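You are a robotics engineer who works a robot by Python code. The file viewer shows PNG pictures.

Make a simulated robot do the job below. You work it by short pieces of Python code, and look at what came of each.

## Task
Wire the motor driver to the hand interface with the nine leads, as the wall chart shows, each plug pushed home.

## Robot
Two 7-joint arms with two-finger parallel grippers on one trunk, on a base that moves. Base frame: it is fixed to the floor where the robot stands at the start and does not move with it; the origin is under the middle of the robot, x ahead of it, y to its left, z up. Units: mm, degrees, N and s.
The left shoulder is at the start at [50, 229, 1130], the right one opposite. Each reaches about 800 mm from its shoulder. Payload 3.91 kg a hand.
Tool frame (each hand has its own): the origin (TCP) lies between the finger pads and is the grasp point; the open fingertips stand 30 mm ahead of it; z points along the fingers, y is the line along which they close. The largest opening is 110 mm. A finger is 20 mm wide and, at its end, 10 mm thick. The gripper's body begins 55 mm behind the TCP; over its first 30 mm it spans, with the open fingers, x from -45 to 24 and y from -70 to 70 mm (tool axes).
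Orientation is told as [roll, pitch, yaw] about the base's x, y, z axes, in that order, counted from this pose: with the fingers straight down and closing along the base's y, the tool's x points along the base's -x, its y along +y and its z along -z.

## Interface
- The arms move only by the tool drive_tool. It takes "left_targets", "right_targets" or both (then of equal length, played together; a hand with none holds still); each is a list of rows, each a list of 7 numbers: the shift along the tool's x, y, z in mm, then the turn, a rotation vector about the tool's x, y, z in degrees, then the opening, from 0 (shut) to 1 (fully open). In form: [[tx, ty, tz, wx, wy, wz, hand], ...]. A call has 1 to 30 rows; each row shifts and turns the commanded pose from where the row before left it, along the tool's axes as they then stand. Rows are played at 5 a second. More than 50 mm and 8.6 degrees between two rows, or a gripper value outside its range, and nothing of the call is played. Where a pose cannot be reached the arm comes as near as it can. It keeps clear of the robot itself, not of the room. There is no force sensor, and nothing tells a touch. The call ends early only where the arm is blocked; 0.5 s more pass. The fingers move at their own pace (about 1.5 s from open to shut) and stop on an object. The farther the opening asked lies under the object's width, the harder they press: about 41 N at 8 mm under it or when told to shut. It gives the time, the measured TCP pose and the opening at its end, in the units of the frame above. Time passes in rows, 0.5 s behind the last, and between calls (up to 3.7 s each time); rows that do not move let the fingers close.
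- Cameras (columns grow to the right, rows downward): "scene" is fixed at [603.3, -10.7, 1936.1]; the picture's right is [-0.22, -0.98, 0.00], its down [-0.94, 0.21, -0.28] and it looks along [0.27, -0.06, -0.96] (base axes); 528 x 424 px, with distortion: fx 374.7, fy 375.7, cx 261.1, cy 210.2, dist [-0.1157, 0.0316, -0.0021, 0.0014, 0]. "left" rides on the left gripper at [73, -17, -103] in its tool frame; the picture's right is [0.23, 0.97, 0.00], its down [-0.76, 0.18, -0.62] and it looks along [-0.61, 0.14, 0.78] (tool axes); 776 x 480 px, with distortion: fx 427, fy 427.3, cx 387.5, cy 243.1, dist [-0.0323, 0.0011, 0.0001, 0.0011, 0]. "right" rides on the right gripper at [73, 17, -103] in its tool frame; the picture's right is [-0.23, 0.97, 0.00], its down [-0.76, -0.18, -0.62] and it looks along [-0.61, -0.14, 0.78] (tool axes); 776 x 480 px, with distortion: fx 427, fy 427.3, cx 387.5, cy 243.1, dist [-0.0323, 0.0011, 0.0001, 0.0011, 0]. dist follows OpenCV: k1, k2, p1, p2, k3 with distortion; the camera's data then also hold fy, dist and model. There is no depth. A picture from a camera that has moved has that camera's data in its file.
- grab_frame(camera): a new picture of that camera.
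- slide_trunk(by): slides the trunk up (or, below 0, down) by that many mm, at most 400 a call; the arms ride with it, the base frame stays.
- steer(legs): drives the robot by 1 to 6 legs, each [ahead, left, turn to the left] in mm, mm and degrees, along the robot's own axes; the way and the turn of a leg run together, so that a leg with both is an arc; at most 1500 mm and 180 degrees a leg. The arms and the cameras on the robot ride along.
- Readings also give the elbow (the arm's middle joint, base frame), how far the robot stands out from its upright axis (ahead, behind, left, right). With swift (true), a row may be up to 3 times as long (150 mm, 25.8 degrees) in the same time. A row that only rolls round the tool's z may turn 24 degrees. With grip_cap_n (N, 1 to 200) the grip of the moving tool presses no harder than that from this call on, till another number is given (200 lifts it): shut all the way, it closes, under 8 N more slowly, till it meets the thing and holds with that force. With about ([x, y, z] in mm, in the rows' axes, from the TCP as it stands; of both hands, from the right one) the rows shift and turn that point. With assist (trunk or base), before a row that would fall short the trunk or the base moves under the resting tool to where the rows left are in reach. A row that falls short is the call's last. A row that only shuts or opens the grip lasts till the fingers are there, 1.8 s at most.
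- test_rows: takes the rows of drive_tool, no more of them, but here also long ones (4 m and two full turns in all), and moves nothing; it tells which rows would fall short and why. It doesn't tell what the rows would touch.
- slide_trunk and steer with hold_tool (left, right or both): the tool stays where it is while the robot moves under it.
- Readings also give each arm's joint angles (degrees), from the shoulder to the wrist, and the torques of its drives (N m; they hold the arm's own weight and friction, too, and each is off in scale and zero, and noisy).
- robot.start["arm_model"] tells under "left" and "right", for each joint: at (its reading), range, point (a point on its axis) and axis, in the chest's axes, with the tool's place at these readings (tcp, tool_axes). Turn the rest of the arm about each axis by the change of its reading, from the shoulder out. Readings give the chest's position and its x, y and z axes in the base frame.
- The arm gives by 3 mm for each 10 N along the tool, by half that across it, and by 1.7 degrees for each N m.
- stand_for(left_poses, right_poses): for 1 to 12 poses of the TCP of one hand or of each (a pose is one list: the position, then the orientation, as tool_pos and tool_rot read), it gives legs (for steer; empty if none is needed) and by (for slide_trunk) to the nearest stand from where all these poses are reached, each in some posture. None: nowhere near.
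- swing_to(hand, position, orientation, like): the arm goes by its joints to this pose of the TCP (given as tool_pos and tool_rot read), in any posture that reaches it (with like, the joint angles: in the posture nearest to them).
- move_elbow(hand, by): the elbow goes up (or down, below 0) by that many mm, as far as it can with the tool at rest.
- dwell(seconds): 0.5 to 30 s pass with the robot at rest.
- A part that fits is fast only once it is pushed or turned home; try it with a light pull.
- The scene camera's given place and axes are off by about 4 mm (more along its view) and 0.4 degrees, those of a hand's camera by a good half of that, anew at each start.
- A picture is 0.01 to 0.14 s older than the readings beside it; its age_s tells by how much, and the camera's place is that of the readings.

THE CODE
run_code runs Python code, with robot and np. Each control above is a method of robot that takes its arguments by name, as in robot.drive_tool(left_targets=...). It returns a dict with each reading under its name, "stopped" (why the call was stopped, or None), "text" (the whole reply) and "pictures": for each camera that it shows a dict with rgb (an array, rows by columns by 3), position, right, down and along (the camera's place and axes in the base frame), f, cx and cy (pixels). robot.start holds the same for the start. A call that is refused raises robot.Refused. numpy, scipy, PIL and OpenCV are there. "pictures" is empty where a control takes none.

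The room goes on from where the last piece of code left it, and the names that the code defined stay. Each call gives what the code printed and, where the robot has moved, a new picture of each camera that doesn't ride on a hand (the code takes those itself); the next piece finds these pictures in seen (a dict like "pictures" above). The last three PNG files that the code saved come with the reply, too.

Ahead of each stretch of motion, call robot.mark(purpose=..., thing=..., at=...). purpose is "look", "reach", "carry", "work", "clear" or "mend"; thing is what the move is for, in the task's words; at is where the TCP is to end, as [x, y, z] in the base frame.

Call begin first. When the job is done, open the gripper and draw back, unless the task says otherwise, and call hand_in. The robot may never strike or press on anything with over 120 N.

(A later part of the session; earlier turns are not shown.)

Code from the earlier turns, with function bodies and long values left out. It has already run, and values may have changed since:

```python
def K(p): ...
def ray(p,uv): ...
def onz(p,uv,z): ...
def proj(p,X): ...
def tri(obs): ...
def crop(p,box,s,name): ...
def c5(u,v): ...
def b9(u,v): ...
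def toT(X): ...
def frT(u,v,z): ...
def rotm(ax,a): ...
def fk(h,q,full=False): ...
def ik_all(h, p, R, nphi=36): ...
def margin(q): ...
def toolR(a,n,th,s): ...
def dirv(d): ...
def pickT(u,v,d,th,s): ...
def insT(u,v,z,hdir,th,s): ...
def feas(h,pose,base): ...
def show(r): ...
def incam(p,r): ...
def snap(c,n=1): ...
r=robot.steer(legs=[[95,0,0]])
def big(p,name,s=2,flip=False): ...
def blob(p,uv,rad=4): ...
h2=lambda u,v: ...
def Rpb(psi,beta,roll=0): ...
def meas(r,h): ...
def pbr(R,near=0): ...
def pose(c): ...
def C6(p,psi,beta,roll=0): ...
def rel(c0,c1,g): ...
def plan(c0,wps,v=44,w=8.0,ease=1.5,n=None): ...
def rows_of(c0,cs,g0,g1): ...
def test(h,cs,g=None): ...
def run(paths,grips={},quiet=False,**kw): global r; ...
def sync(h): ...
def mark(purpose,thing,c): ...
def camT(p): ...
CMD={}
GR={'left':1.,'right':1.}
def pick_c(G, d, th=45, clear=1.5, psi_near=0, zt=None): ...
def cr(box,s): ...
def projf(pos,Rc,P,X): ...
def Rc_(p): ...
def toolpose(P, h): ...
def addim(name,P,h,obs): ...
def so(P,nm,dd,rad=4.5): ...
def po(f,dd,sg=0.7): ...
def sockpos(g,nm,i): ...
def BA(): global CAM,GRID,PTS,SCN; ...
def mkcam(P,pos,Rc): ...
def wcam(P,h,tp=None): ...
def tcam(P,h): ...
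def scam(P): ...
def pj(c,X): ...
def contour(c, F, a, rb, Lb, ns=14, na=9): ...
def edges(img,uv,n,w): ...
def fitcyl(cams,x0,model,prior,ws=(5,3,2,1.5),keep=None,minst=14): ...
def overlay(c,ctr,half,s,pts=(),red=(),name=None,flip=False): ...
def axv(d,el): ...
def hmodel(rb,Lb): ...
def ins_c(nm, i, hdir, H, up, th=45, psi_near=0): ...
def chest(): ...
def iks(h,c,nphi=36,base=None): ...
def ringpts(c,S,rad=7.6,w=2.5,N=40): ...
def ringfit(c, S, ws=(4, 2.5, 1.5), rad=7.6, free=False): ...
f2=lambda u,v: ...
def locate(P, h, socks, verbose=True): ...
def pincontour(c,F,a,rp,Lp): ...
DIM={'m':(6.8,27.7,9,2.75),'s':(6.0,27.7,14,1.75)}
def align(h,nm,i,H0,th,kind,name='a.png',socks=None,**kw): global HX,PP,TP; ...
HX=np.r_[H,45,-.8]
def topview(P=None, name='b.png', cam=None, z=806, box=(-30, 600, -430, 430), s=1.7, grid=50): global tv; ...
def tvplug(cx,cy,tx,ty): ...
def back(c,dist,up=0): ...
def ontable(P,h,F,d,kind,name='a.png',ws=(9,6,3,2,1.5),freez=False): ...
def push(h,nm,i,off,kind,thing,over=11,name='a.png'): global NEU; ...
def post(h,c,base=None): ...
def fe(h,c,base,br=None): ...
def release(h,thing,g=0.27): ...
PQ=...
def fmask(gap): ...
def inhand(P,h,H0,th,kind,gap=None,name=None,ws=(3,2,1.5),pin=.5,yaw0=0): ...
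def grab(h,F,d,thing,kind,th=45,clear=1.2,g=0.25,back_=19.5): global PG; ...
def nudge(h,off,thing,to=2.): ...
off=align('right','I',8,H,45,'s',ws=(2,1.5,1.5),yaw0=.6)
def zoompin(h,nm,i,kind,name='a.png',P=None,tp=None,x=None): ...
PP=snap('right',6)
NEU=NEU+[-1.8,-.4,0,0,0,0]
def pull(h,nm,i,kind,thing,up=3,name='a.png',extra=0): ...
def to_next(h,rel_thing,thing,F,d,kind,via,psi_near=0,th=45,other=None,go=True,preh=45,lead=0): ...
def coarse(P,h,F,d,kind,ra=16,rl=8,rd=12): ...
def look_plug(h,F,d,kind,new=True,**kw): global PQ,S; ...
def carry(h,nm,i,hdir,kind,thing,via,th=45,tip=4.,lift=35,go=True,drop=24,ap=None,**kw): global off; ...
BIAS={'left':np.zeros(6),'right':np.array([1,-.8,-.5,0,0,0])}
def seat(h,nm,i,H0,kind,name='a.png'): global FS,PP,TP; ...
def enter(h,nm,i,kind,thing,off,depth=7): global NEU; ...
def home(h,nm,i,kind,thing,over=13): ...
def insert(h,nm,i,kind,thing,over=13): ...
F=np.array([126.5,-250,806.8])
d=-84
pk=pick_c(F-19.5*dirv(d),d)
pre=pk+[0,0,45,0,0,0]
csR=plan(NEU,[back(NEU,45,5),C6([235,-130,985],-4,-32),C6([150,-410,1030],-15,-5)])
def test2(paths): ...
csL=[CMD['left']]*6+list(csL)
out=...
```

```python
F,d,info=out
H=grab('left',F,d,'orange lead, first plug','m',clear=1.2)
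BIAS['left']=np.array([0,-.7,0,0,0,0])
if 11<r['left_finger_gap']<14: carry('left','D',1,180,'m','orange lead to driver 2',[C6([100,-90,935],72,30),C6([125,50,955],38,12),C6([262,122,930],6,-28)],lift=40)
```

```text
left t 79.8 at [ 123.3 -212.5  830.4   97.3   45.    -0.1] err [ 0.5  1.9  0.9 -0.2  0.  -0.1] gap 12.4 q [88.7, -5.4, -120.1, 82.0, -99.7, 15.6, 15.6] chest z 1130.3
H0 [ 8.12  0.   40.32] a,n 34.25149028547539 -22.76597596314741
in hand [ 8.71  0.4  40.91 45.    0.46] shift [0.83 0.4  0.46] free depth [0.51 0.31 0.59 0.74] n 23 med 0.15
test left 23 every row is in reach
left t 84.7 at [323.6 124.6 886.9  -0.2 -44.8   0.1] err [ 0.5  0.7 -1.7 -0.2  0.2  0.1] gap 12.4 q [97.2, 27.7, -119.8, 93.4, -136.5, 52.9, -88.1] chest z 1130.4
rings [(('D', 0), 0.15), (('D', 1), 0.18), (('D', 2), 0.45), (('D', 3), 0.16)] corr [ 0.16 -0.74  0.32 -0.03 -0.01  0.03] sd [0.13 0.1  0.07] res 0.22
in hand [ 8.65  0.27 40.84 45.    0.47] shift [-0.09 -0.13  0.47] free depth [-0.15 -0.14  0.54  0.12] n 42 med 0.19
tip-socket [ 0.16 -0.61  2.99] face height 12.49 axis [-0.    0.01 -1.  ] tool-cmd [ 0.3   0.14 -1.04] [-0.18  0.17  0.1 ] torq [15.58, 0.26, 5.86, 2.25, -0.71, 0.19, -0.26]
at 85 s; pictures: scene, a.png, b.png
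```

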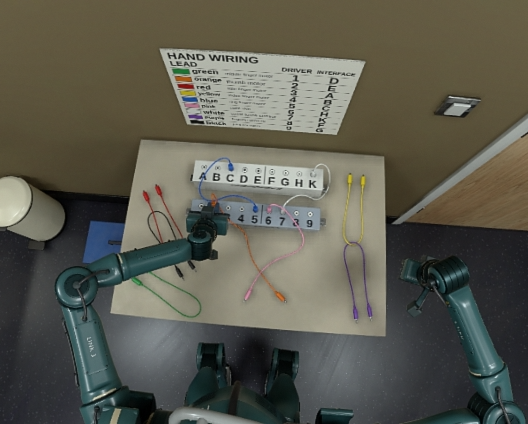

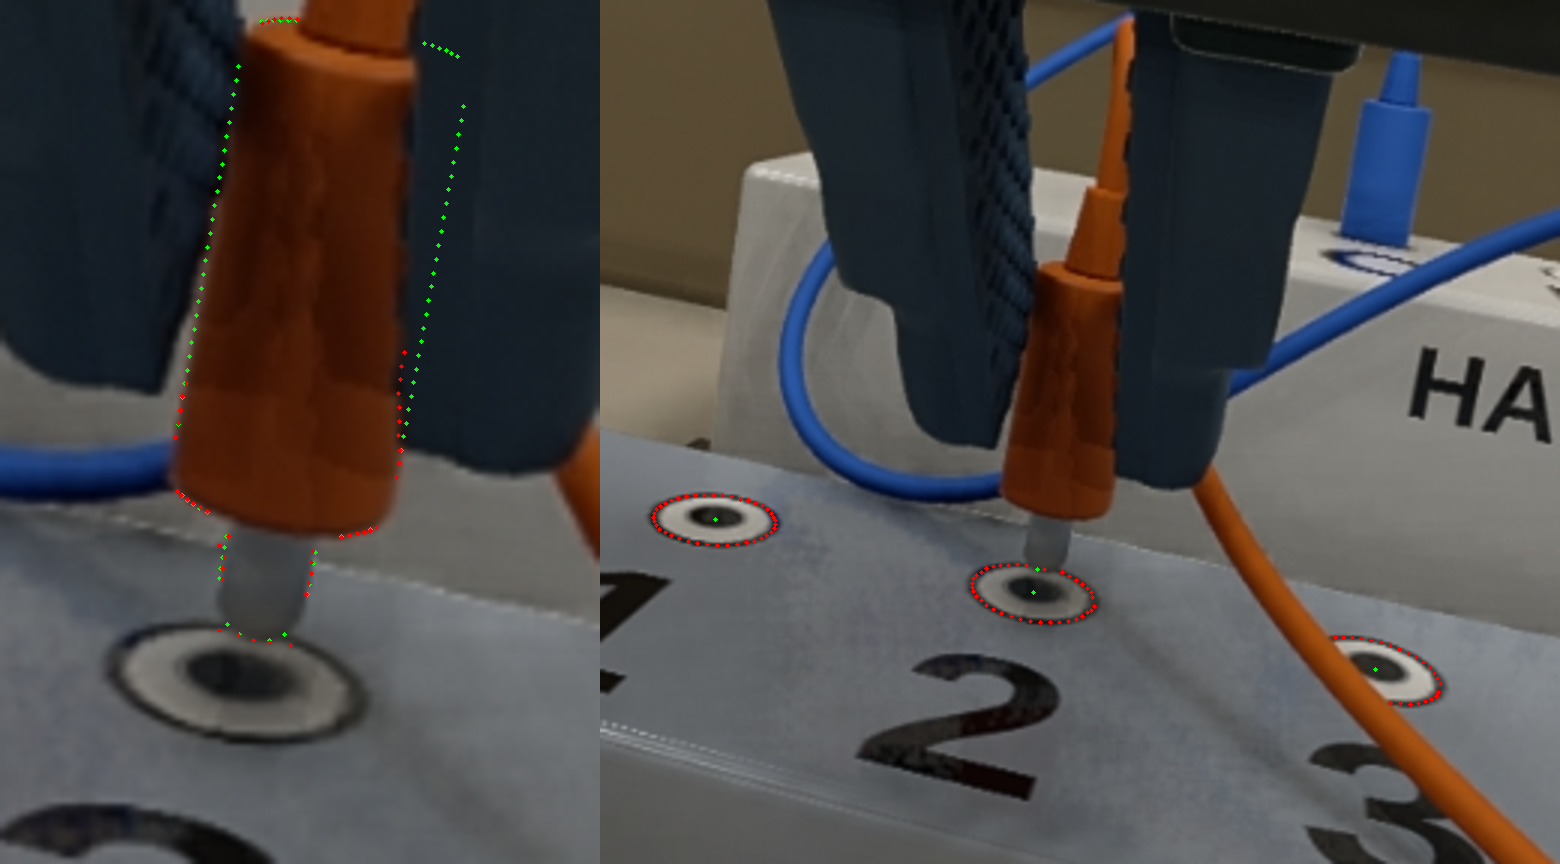

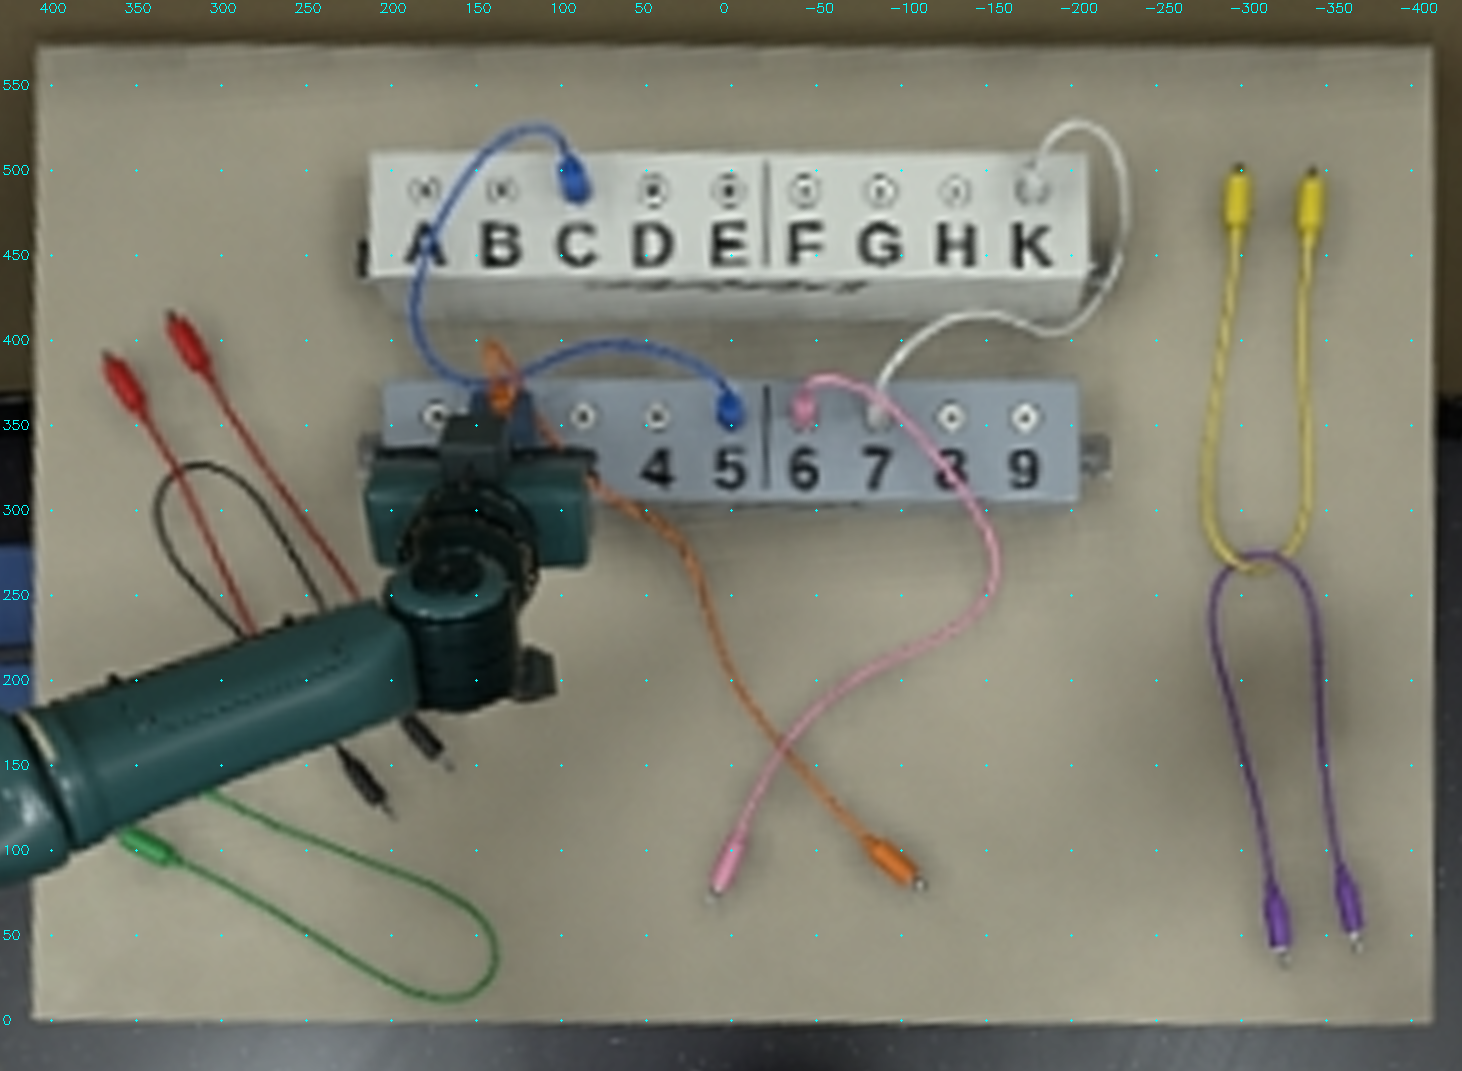

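```python
print(insert('left','D',1,'m','orange plug in driver 2'))
```

```text
left t 86.0 at [323.5 124.2 880.6   0.  -45.3   0. ] err [ 0.6 -0.3  2.   0.  -0.3  0. ] gap 12.4 q [97.0, 27.2, -121.1, 93.0, -138.0, 52.2, -86.1] chest z 1129.2
rings [(('D', 0), 0.15), (('D', 2), 0.16), (('D', 3), 0.16)] corr [-0.25  0.35  0.09  0.03  0.    0.05] sd [0.12 0.09 0.07] res 0.13
face-socket (if no slip) [ 0.61 -0.1   5.86] tool-cmd [0.56 0.05 2.12] torq [12.35, -0.17, 4.42, 2.85, -0.3, 0.06, -0.21]
pin at surface [ 0.64 -0.04  0.35]
depth 3.641163901243999
left t 87.3 at [323.4 125.3 874.9   0.1 -46.1   0.1] err [ 0.4  0.8 11.8  0.1 -1.1  0.1] gap 12.4 q [95.7, 27.1, -121.1, 92.8, -140.6, 52.2, -84.5] chest z 1128.8
rings [(('D', 0), 0.15), (('D', 2), 0.18), (('D', 3), 0.16)] corr [ 0.04  0.07 -0.37 -0.01  0.    0.03] sd [0.11 0.09 0.06] res 0.07
face-socket (if no slip) [ 0.53 -0.06 -0.17] tool-cmd [-0.02  0.06 11.25] torq [4.96, -1.07, 0.85, 4.16, 1.09, -0.48, -0.23]
left t 88.1 at [324.8 124.1 874.7  -0.1 -44.7   0. ] err [ 1.9 -0.4 -4.4 -0.1  0.3  0. ] gap 12.4 q [96.5, 27.2, -121.0, 92.7, -137.8, 51.8, -86.5] chest z 1129.0
rings [(('D', 0), 0.15), (('D', 2), 0.18), (('D', 3), 0.17)] corr [-0.19  0.26 -0.05 -0.01  0.    0.05] sd [0.11 0.09 0.06] res 0.11
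face-socket (if no slip) [ 0.65 -0.03 -0.11] tool-cmd [ 1.01  0.21 -4.09] torq [19.35, 0.36, 7.64, 1.91, -1.15, 0.49, -0.31]
True
at 88 s; pictures: scene, a.png, c.png, b.png
```

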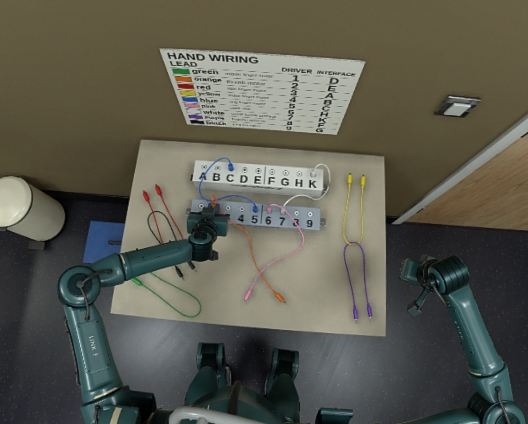

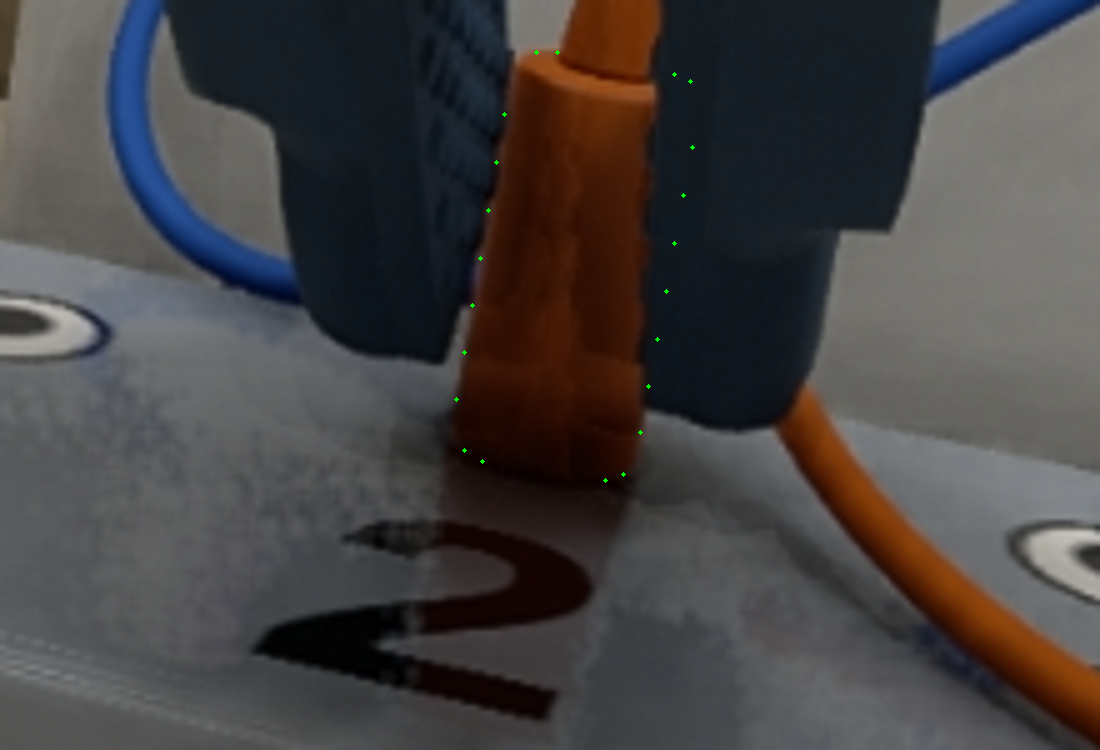

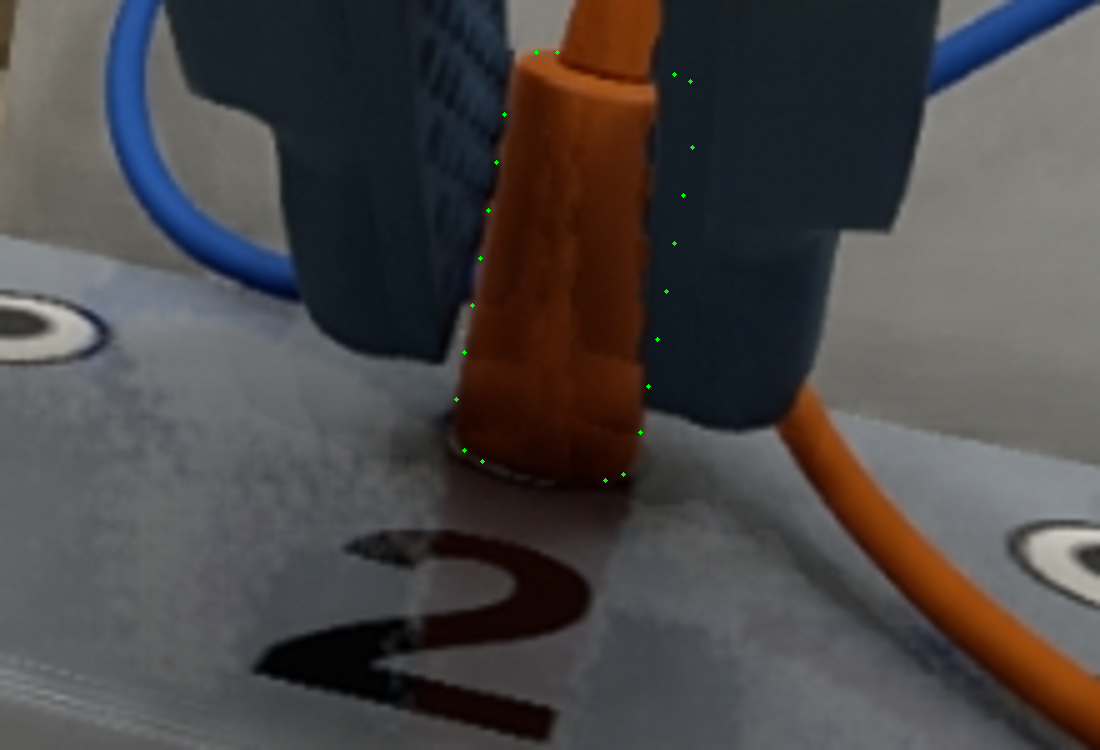

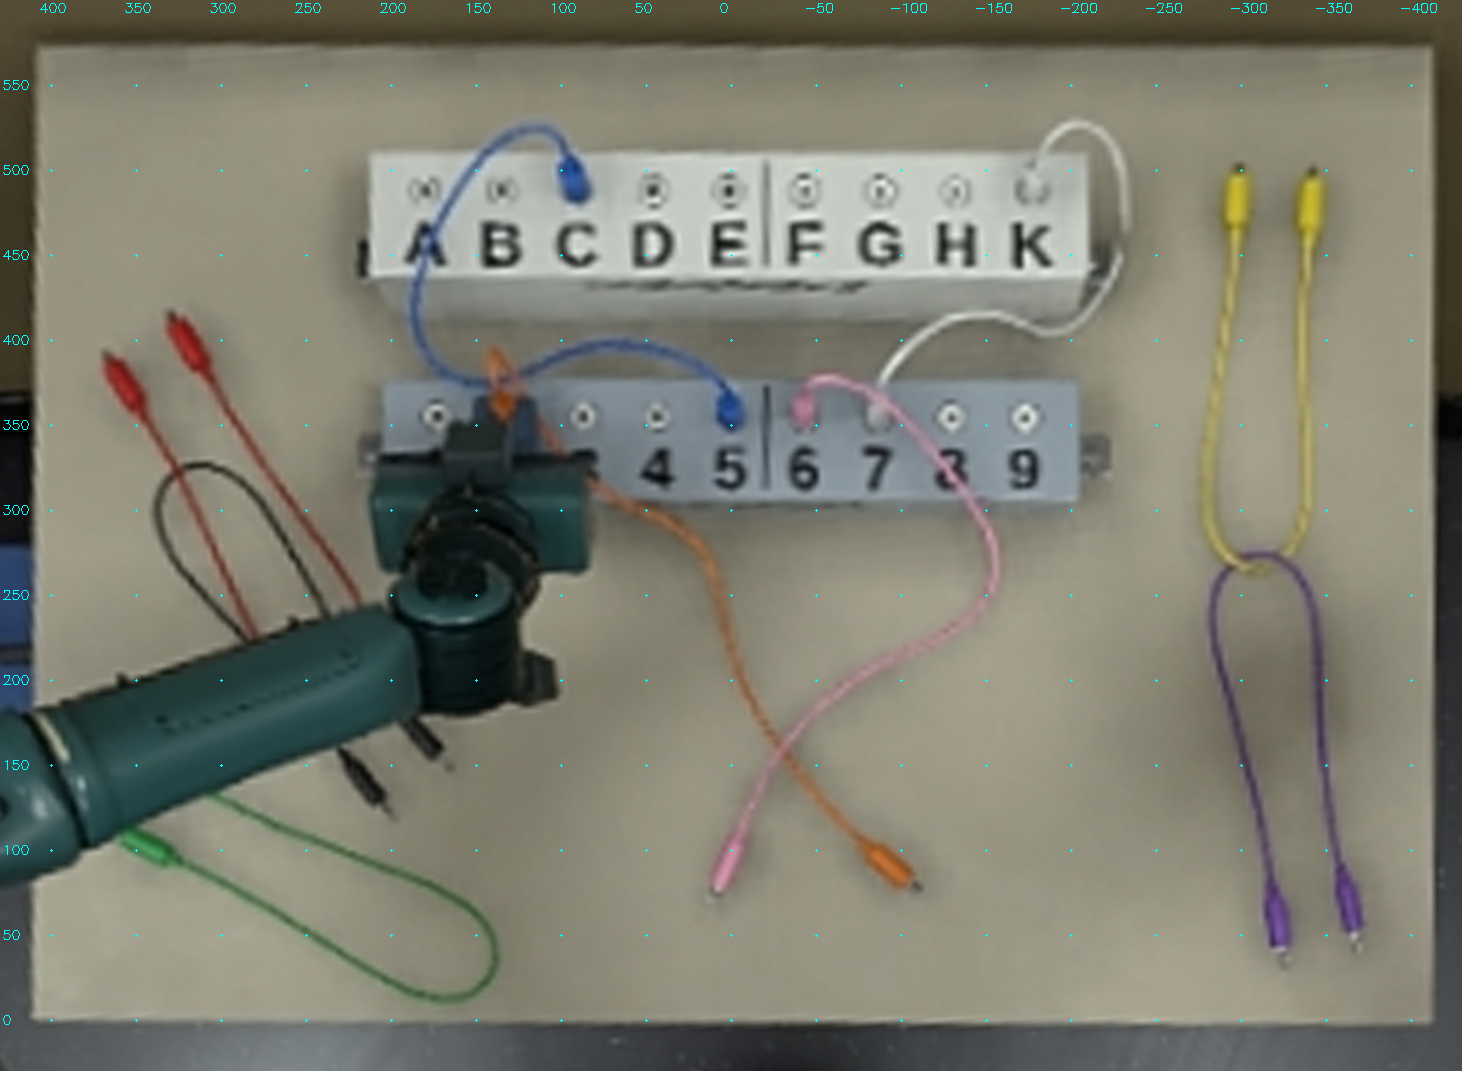

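```python
def enter(h,nm,i,kind,thing,off,depth=7):
    global NEU
    off=off-0.35*dirv(CMD[h][3])
    c=CMD[h]-np.r_[off[0],off[1],max(0,off[2]-2),0,0,0];z0=min(2,off[2]);NEU=c-[0,0,z0+DIM[kind][2],0,0,0]
    mark('work',thing,NEU);run({h:[c,c-[0,0,z0+.3,0,0,0],c-[0,0,z0+depth/2,0,0,0],c-[0,0,z0+depth,0,0,0]]})
    seat(h,nm,i,HX[:3],kind);zoompin(h,nm,i,kind,'b.png');return DIM[kind][2]-FS[2]
def swap(hr,rel_thing,wait_via,hp,thing,F,d,kind,via=(),psi_near=0,th=45,delay=3,go=True):
    pk=pick_c(F-19.5*dirv(d),d,th=th,psi_near=psi_near);pre=pk+[0,0,45,0,0,0];last=via[-1] if len(via) else CMD[hp]
    ap=pre+np.r_[(last[:2]-pre[:2])*.12,38,(last[3:]-pre[3:])*.14]
    a=plan(NEU,[back(NEU,45,5)]+list(wait_via));b=[CMD[hp]]*delay+list(plan(CMD[hp],list(via)+[ap,pre]))
    ok=test2({hr:a,hp:b}) and test2({hr:a,hp:b+[(pre+pk)/2,pk]})
    if not(ok and go): return
    release(hr,rel_thing);mark('reach',thing,pk);run({hr:a,hp:b})
    if not r['stopped']: return look_plug(hp,F,d,kind)
F,d=tvplug(724,873,711,899)
out=swap('left','orange plug in driver 2',[C6([235,165,970],10,-22),C6([185,215,1005],28,0)],'right','pink lead, second plug',F,d,'s')
```

```text
F [ 73.95  10.38 806.  ] d 153.4349488229222
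test both 15 every row is in reach
test both 17 every row is in reach
left t 92.6 at [ 184.5  215.  1004.4   27.8    0.    -0.1] err [-0.5 -0.  -0.6 -0.2  0.  -0.1] gap 29.3 q [115.3, 45.4, -111.7, 100.0, -73.3, 84.1, -101.4] chest z 1127.8
right t 92.6 at [103.4  -4.4 877.8 -26.8  44.9  -0. ] err [-0.7  0.3  3.  -0.2 -0.1 -0. ] gap 30.1 q [80.3, 18.1, -97.1, 77.3, -51.8, 83.9, -100.5] chest z 1127.8
on table [ 79.23   8.37 157.34] {'n': 43, 'med': 0.17, 'out': 7} free z [ 77.99   8.66 157.09 801.17] {'n': 44, 'med': 0.08, 'out': 1}
at 93 s; pictures: scene, b.png, a.png
```

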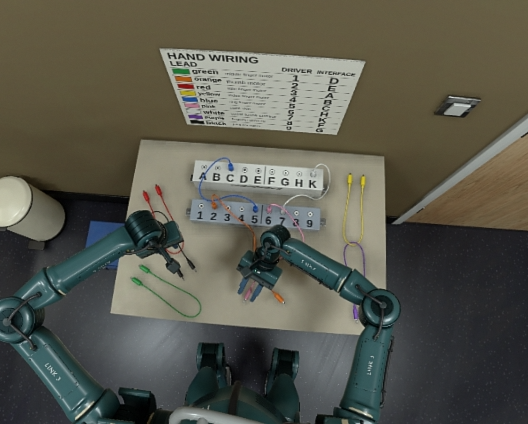

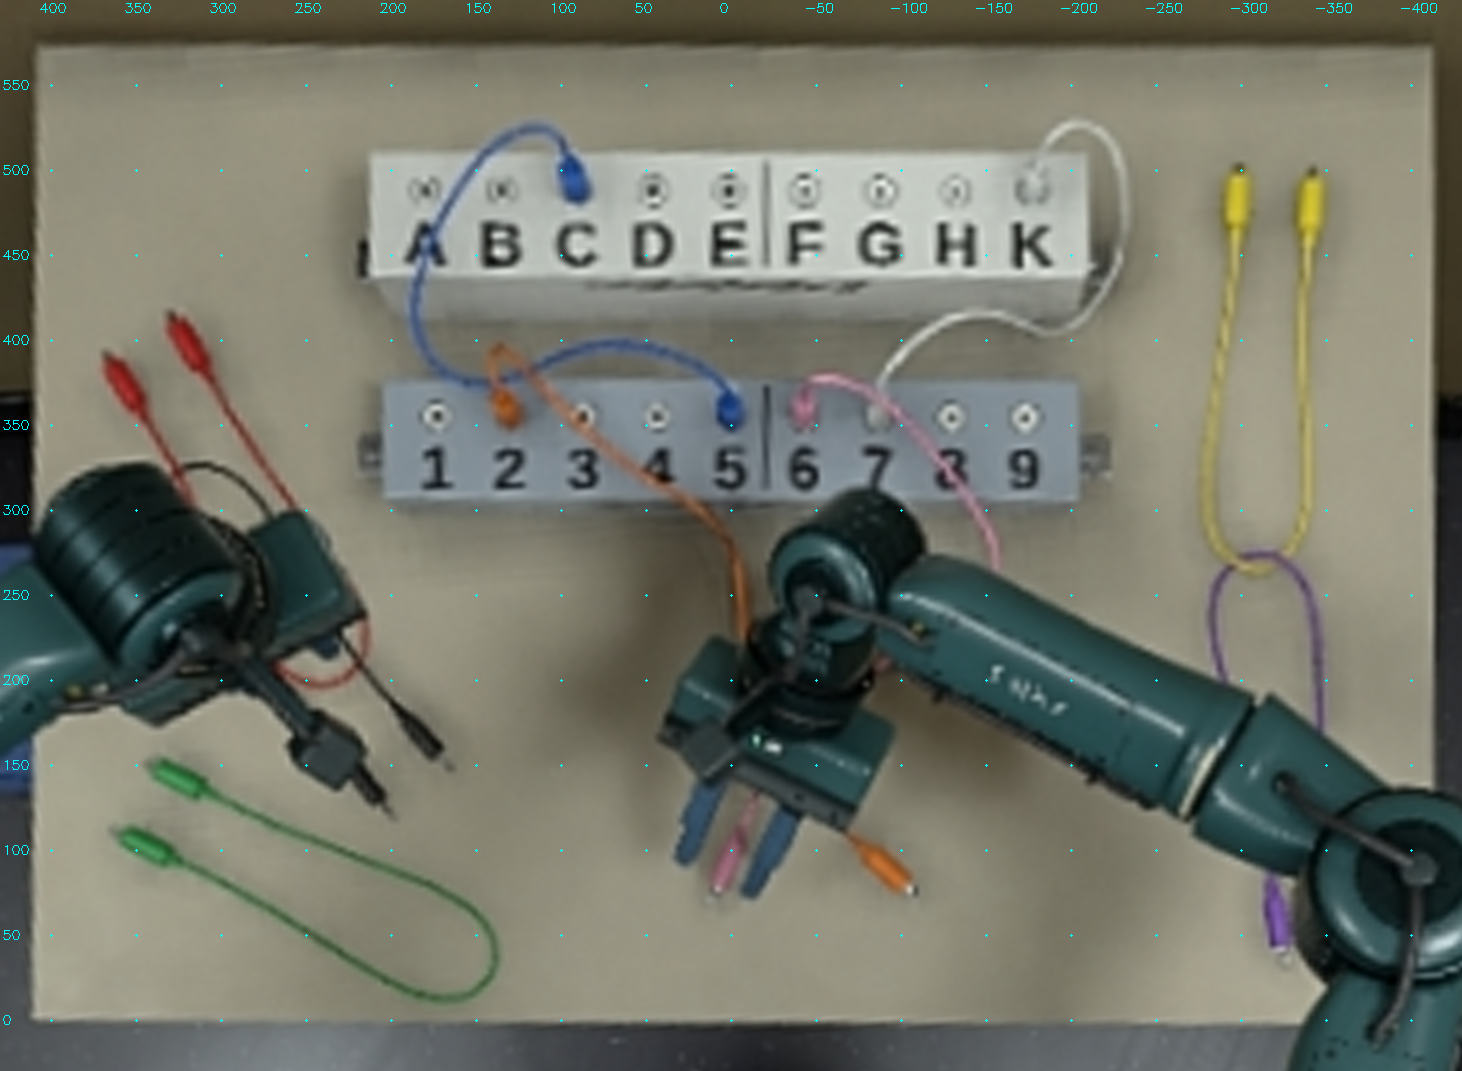

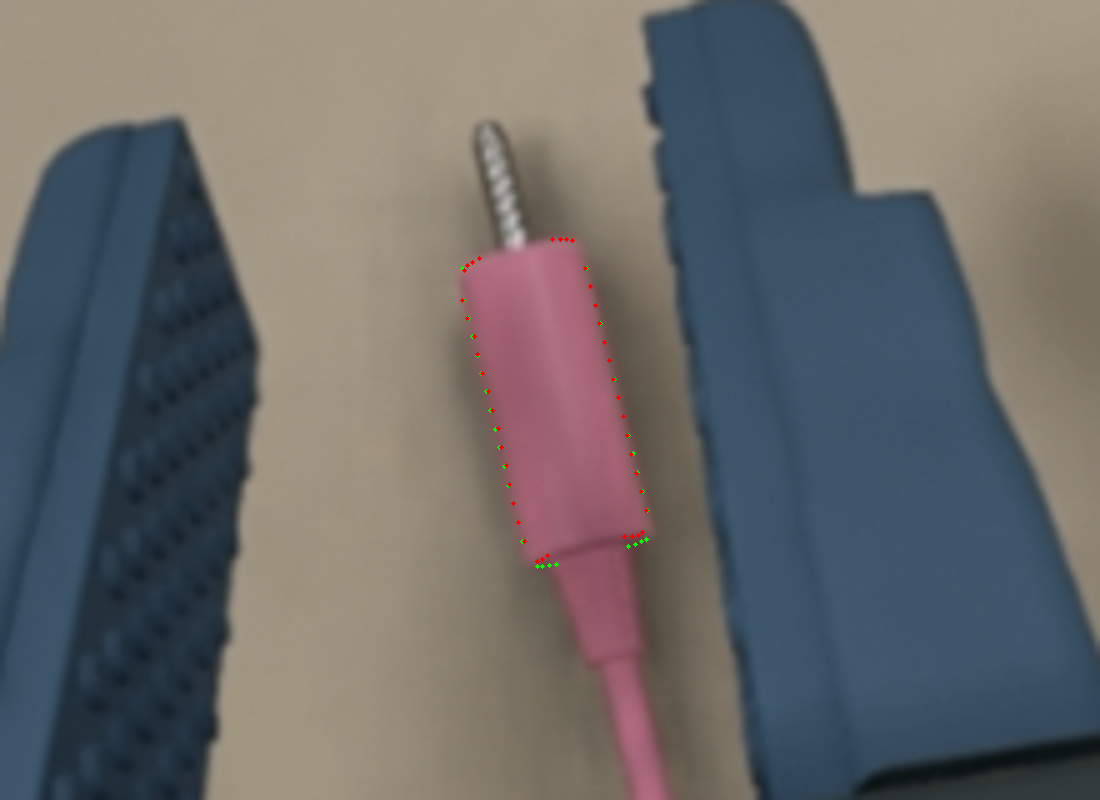

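```python
print(toolpose(PQ,'right')[0]-CMD['right'][:3])
F,d,info=out
H=grab('right',F,d,'pink lead, second plug','s',clear=1.0,g=.23)
print(post('right',ins_c('I',7,185,H,100)))
carry('right','I',7,186,'s','pink lead to interface H',[C6([190,-70,965],-14,15),C6([335,-125,1040],0,-22),C6([425,-130,1010],6,-42)],lift=45,go=False)
```

```text
[-0.21  0.43  1.62]
right t 94.3 at [112.1  -5.4 829.8 -22.8  44.9  -0.1] err [ 1.8 -0.8  0.5 -0.1 -0.1 -0.1] gap 10.0 q [76.4, 13.6, -99.8, 68.4, -53.7, 85.5, -109.2] chest z 1127.5
H0 [ 7.79  0.   41.17] a,n 34.61663949056231 -23.60322680746024
in hand [ 7.87 -0.1  41.25 45.   -0.16] shift [ 0.12 -0.1  -0.16] free depth [-0.34  0.07 -0.1   1.1 ] n 24 med 0.14
 + [74, 15, -53, 61, -143, 70, -149] [91, 20, -89, 61, -119, 56, -136] [106, 16, -120, 61, -97, 42, -129]
          - [74, 15, -53, 61, 37, -70, 31] [91, 20, -89, 61, 61, -56, 44] [106, 16, -120, 61, 83, -42, 51]
test right 18 every row is in reach
at 95 s; pictures: scene, b.png
```

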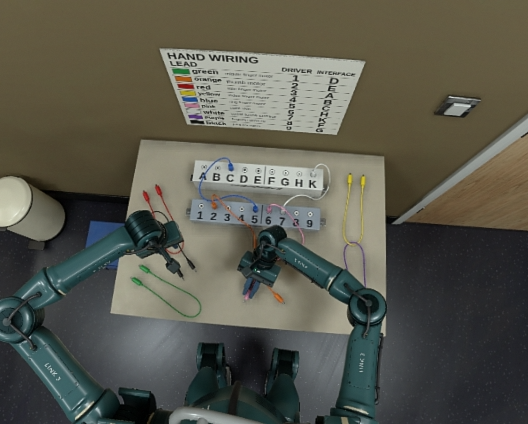

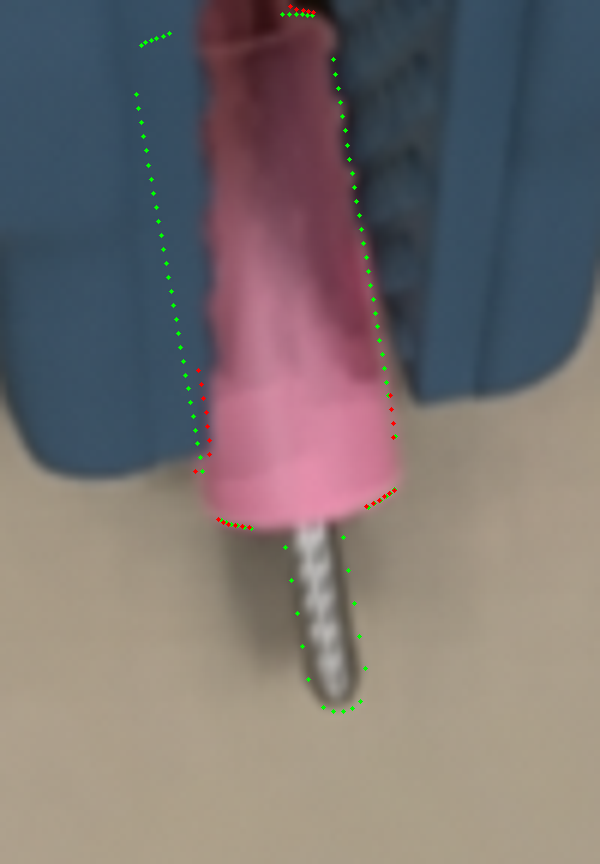

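```python
carry('right','I',7,184,'s','pink lead to interface H',[C6([215,-25,945],-12,0),C6([335,-62,995],0,-38),C6([430,-125,1000],4,-45)],lift=45)
big(PP,'c.png',flip=True)
```

```text
test right 20 every row is in reach
right t 99.0 at [ 436.6 -128.6  928.8    4.2  -44.9   -0.2] err [-0.1  0.1  0.7  0.2  0.1 -0.2] gap 10.0 q [93.7, 16.9, -112.4, 59.1, -113.7, 41.2, -123.2] chest z 1129.8
rings [(('I', 4), 0.15), (('I', 5), 0.15), (('I', 6), 0.15), (('I', 7), 0.16)] corr [-0.04 -0.03  0.07 -0.06  0.   -0.05] sd [0.2  0.08 0.11] res 0.11
in hand [ 7.64  0.23 41.02 45.   -1.18] shift [-0.32  0.33 -1.18] free depth [-0.34  0.33 -1.2   0.01] n 39 med 0.22
tip-socket [0.34 0.44 4.78] face height 18.97 axis [ 0.   -0.02 -1.  ] tool-cmd [0.01 0.58 0.49] [ 0.22  0.1  -0.29] torq [16.02, -0.27, 4.77, -1.63, -0.39, -0.43, 0.01]
at 99 s; pictures: scene, a.png, b.png, c.png
```

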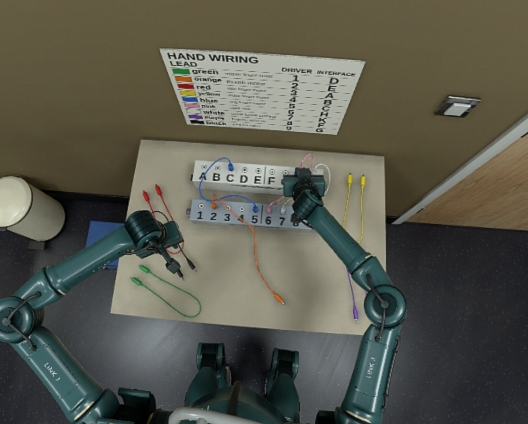

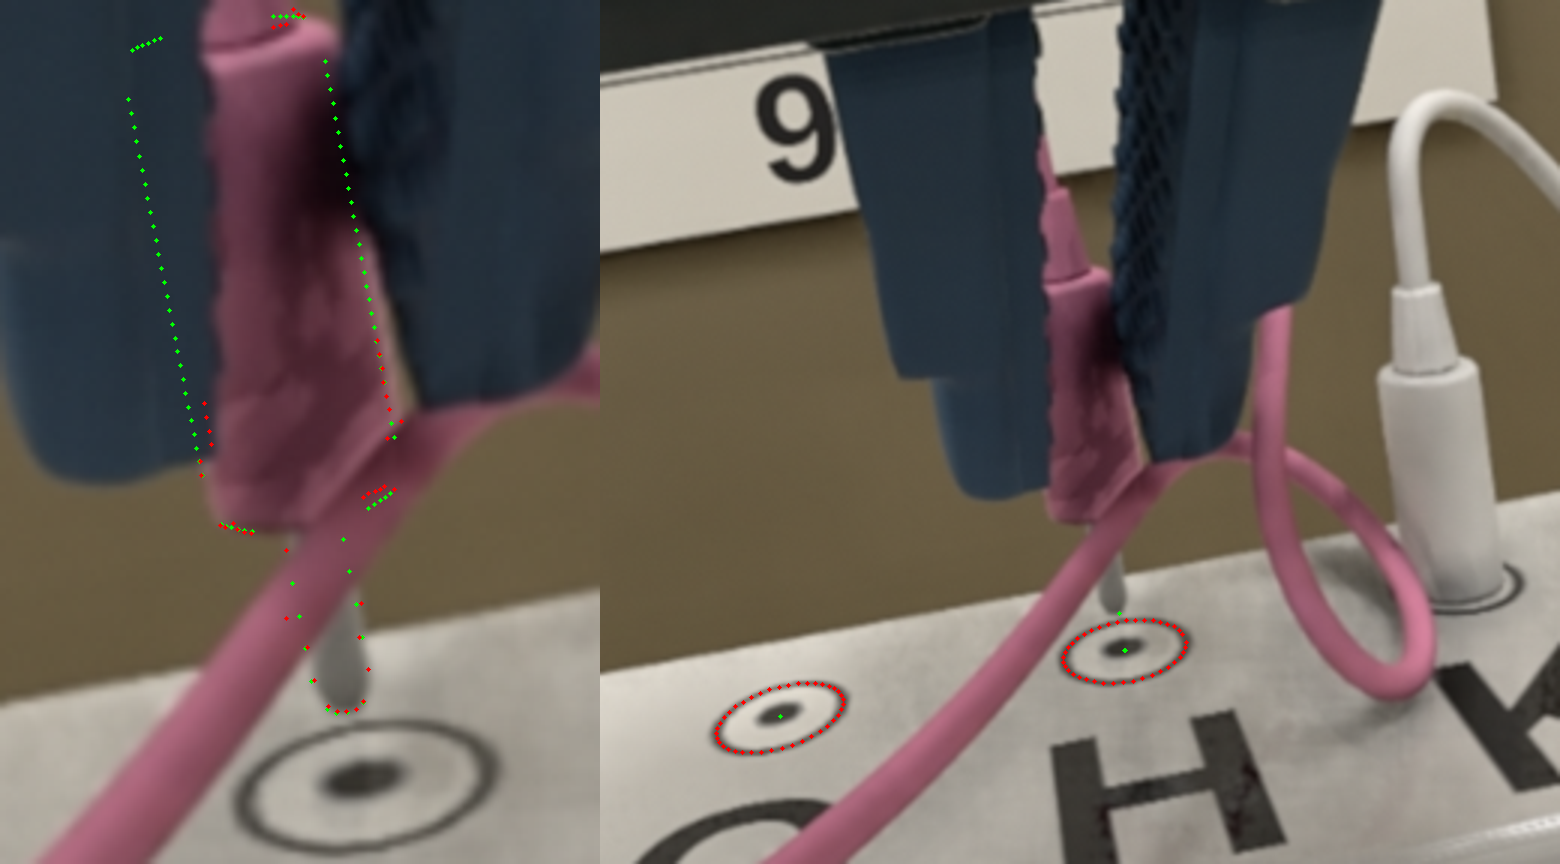

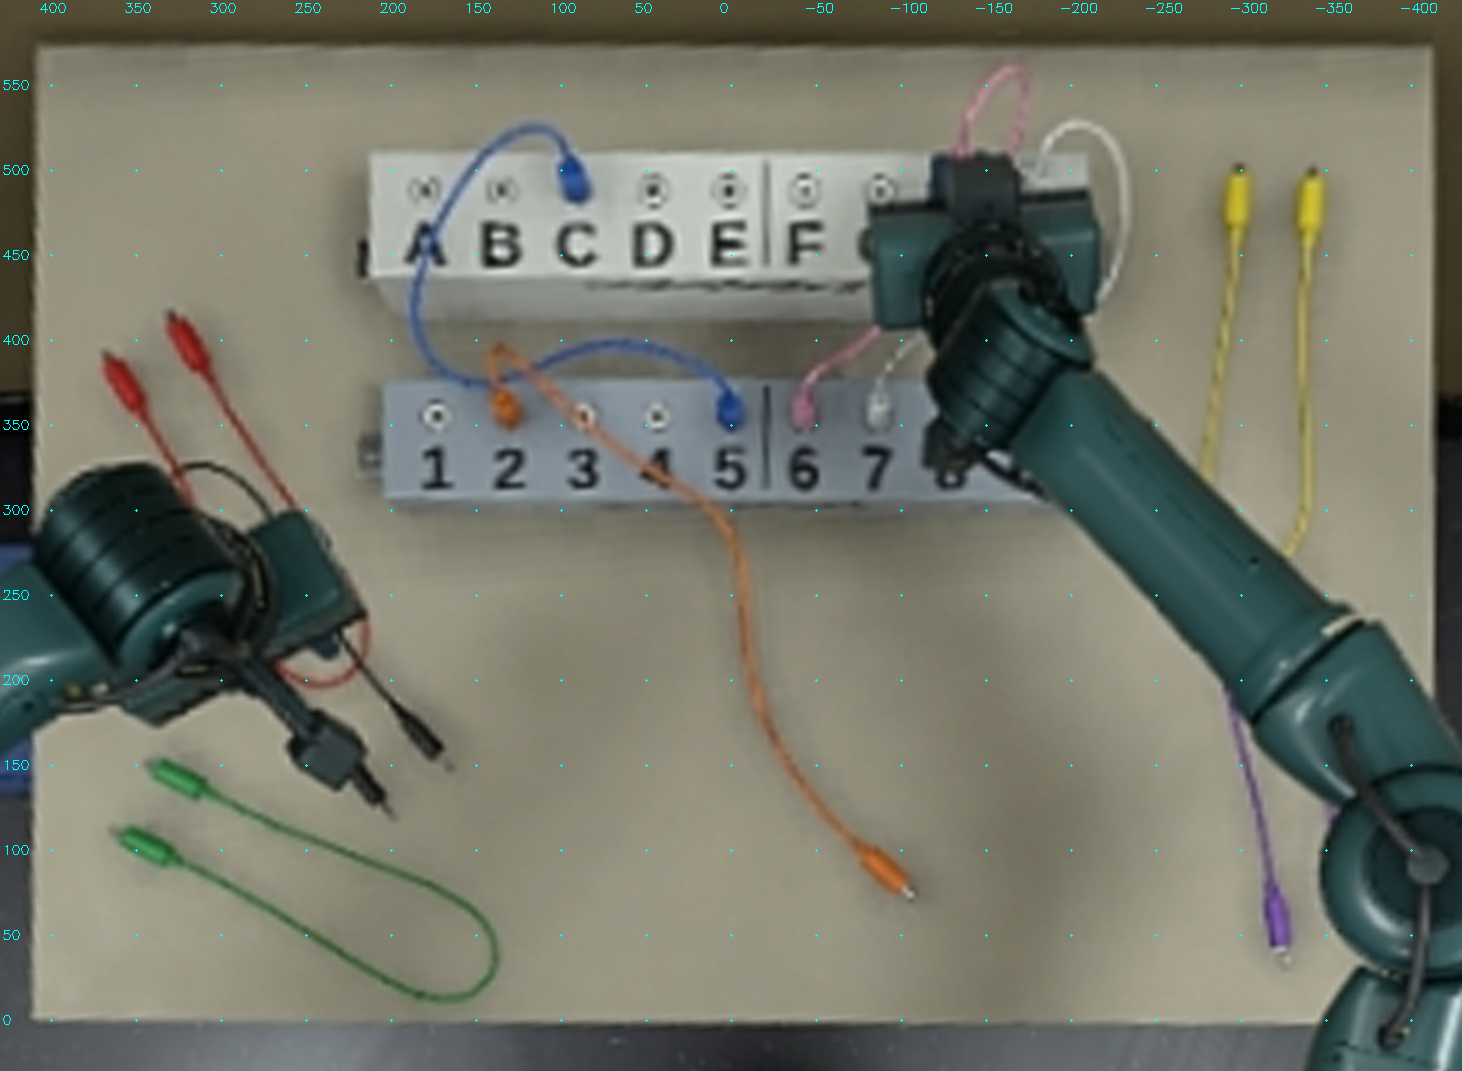

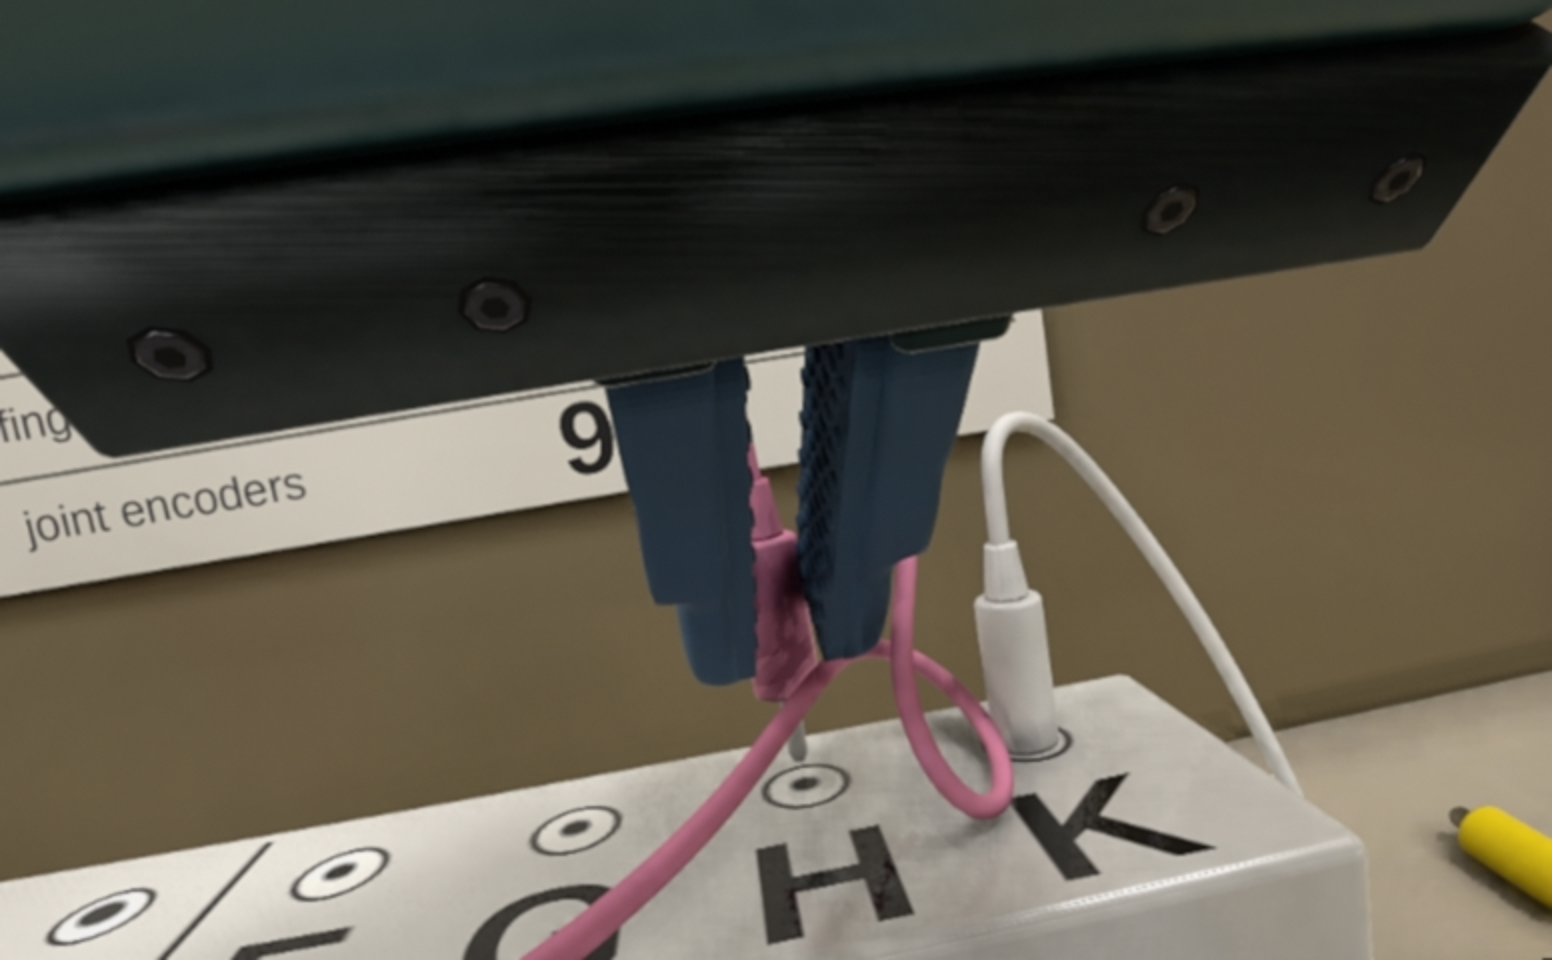

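```python
HX=np.r_[H+[-.1,.05,-.1],45,0]
print(enter('right','I',7,'s','pink plug into interface H',off,depth=9))
```

```text
right t 100.2 at [ 436.7 -128.6  916.     4.1  -45.4   -0.1] err [-0.1  0.5  1.7  0.1 -0.4 -0.1] gap 10.0 q [92.5, 16.8, -112.9, 58.9, -115.7, 39.9, -121.3] chest z 1129.8
rings [(('I', 4), 0.15), (('I', 5), 0.15), (('I', 6), 0.15)] corr [ 0.17 -0.01  0.48 -0.05 -0.01 -0.01] sd [0.26 0.08 0.13] res 0.11
face-socket (if no slip) [0.5  0.23 7.13] tool-cmd [-0.16  0.67  2.4 ] torq [13.56, -1.01, 3.78, -1.53, 0.06, 0.04, -0.06]
pin at surface [0.55 0.22 0.35]
7.074534513003709
at 100 s; pictures: scene, a.png, b.png
```

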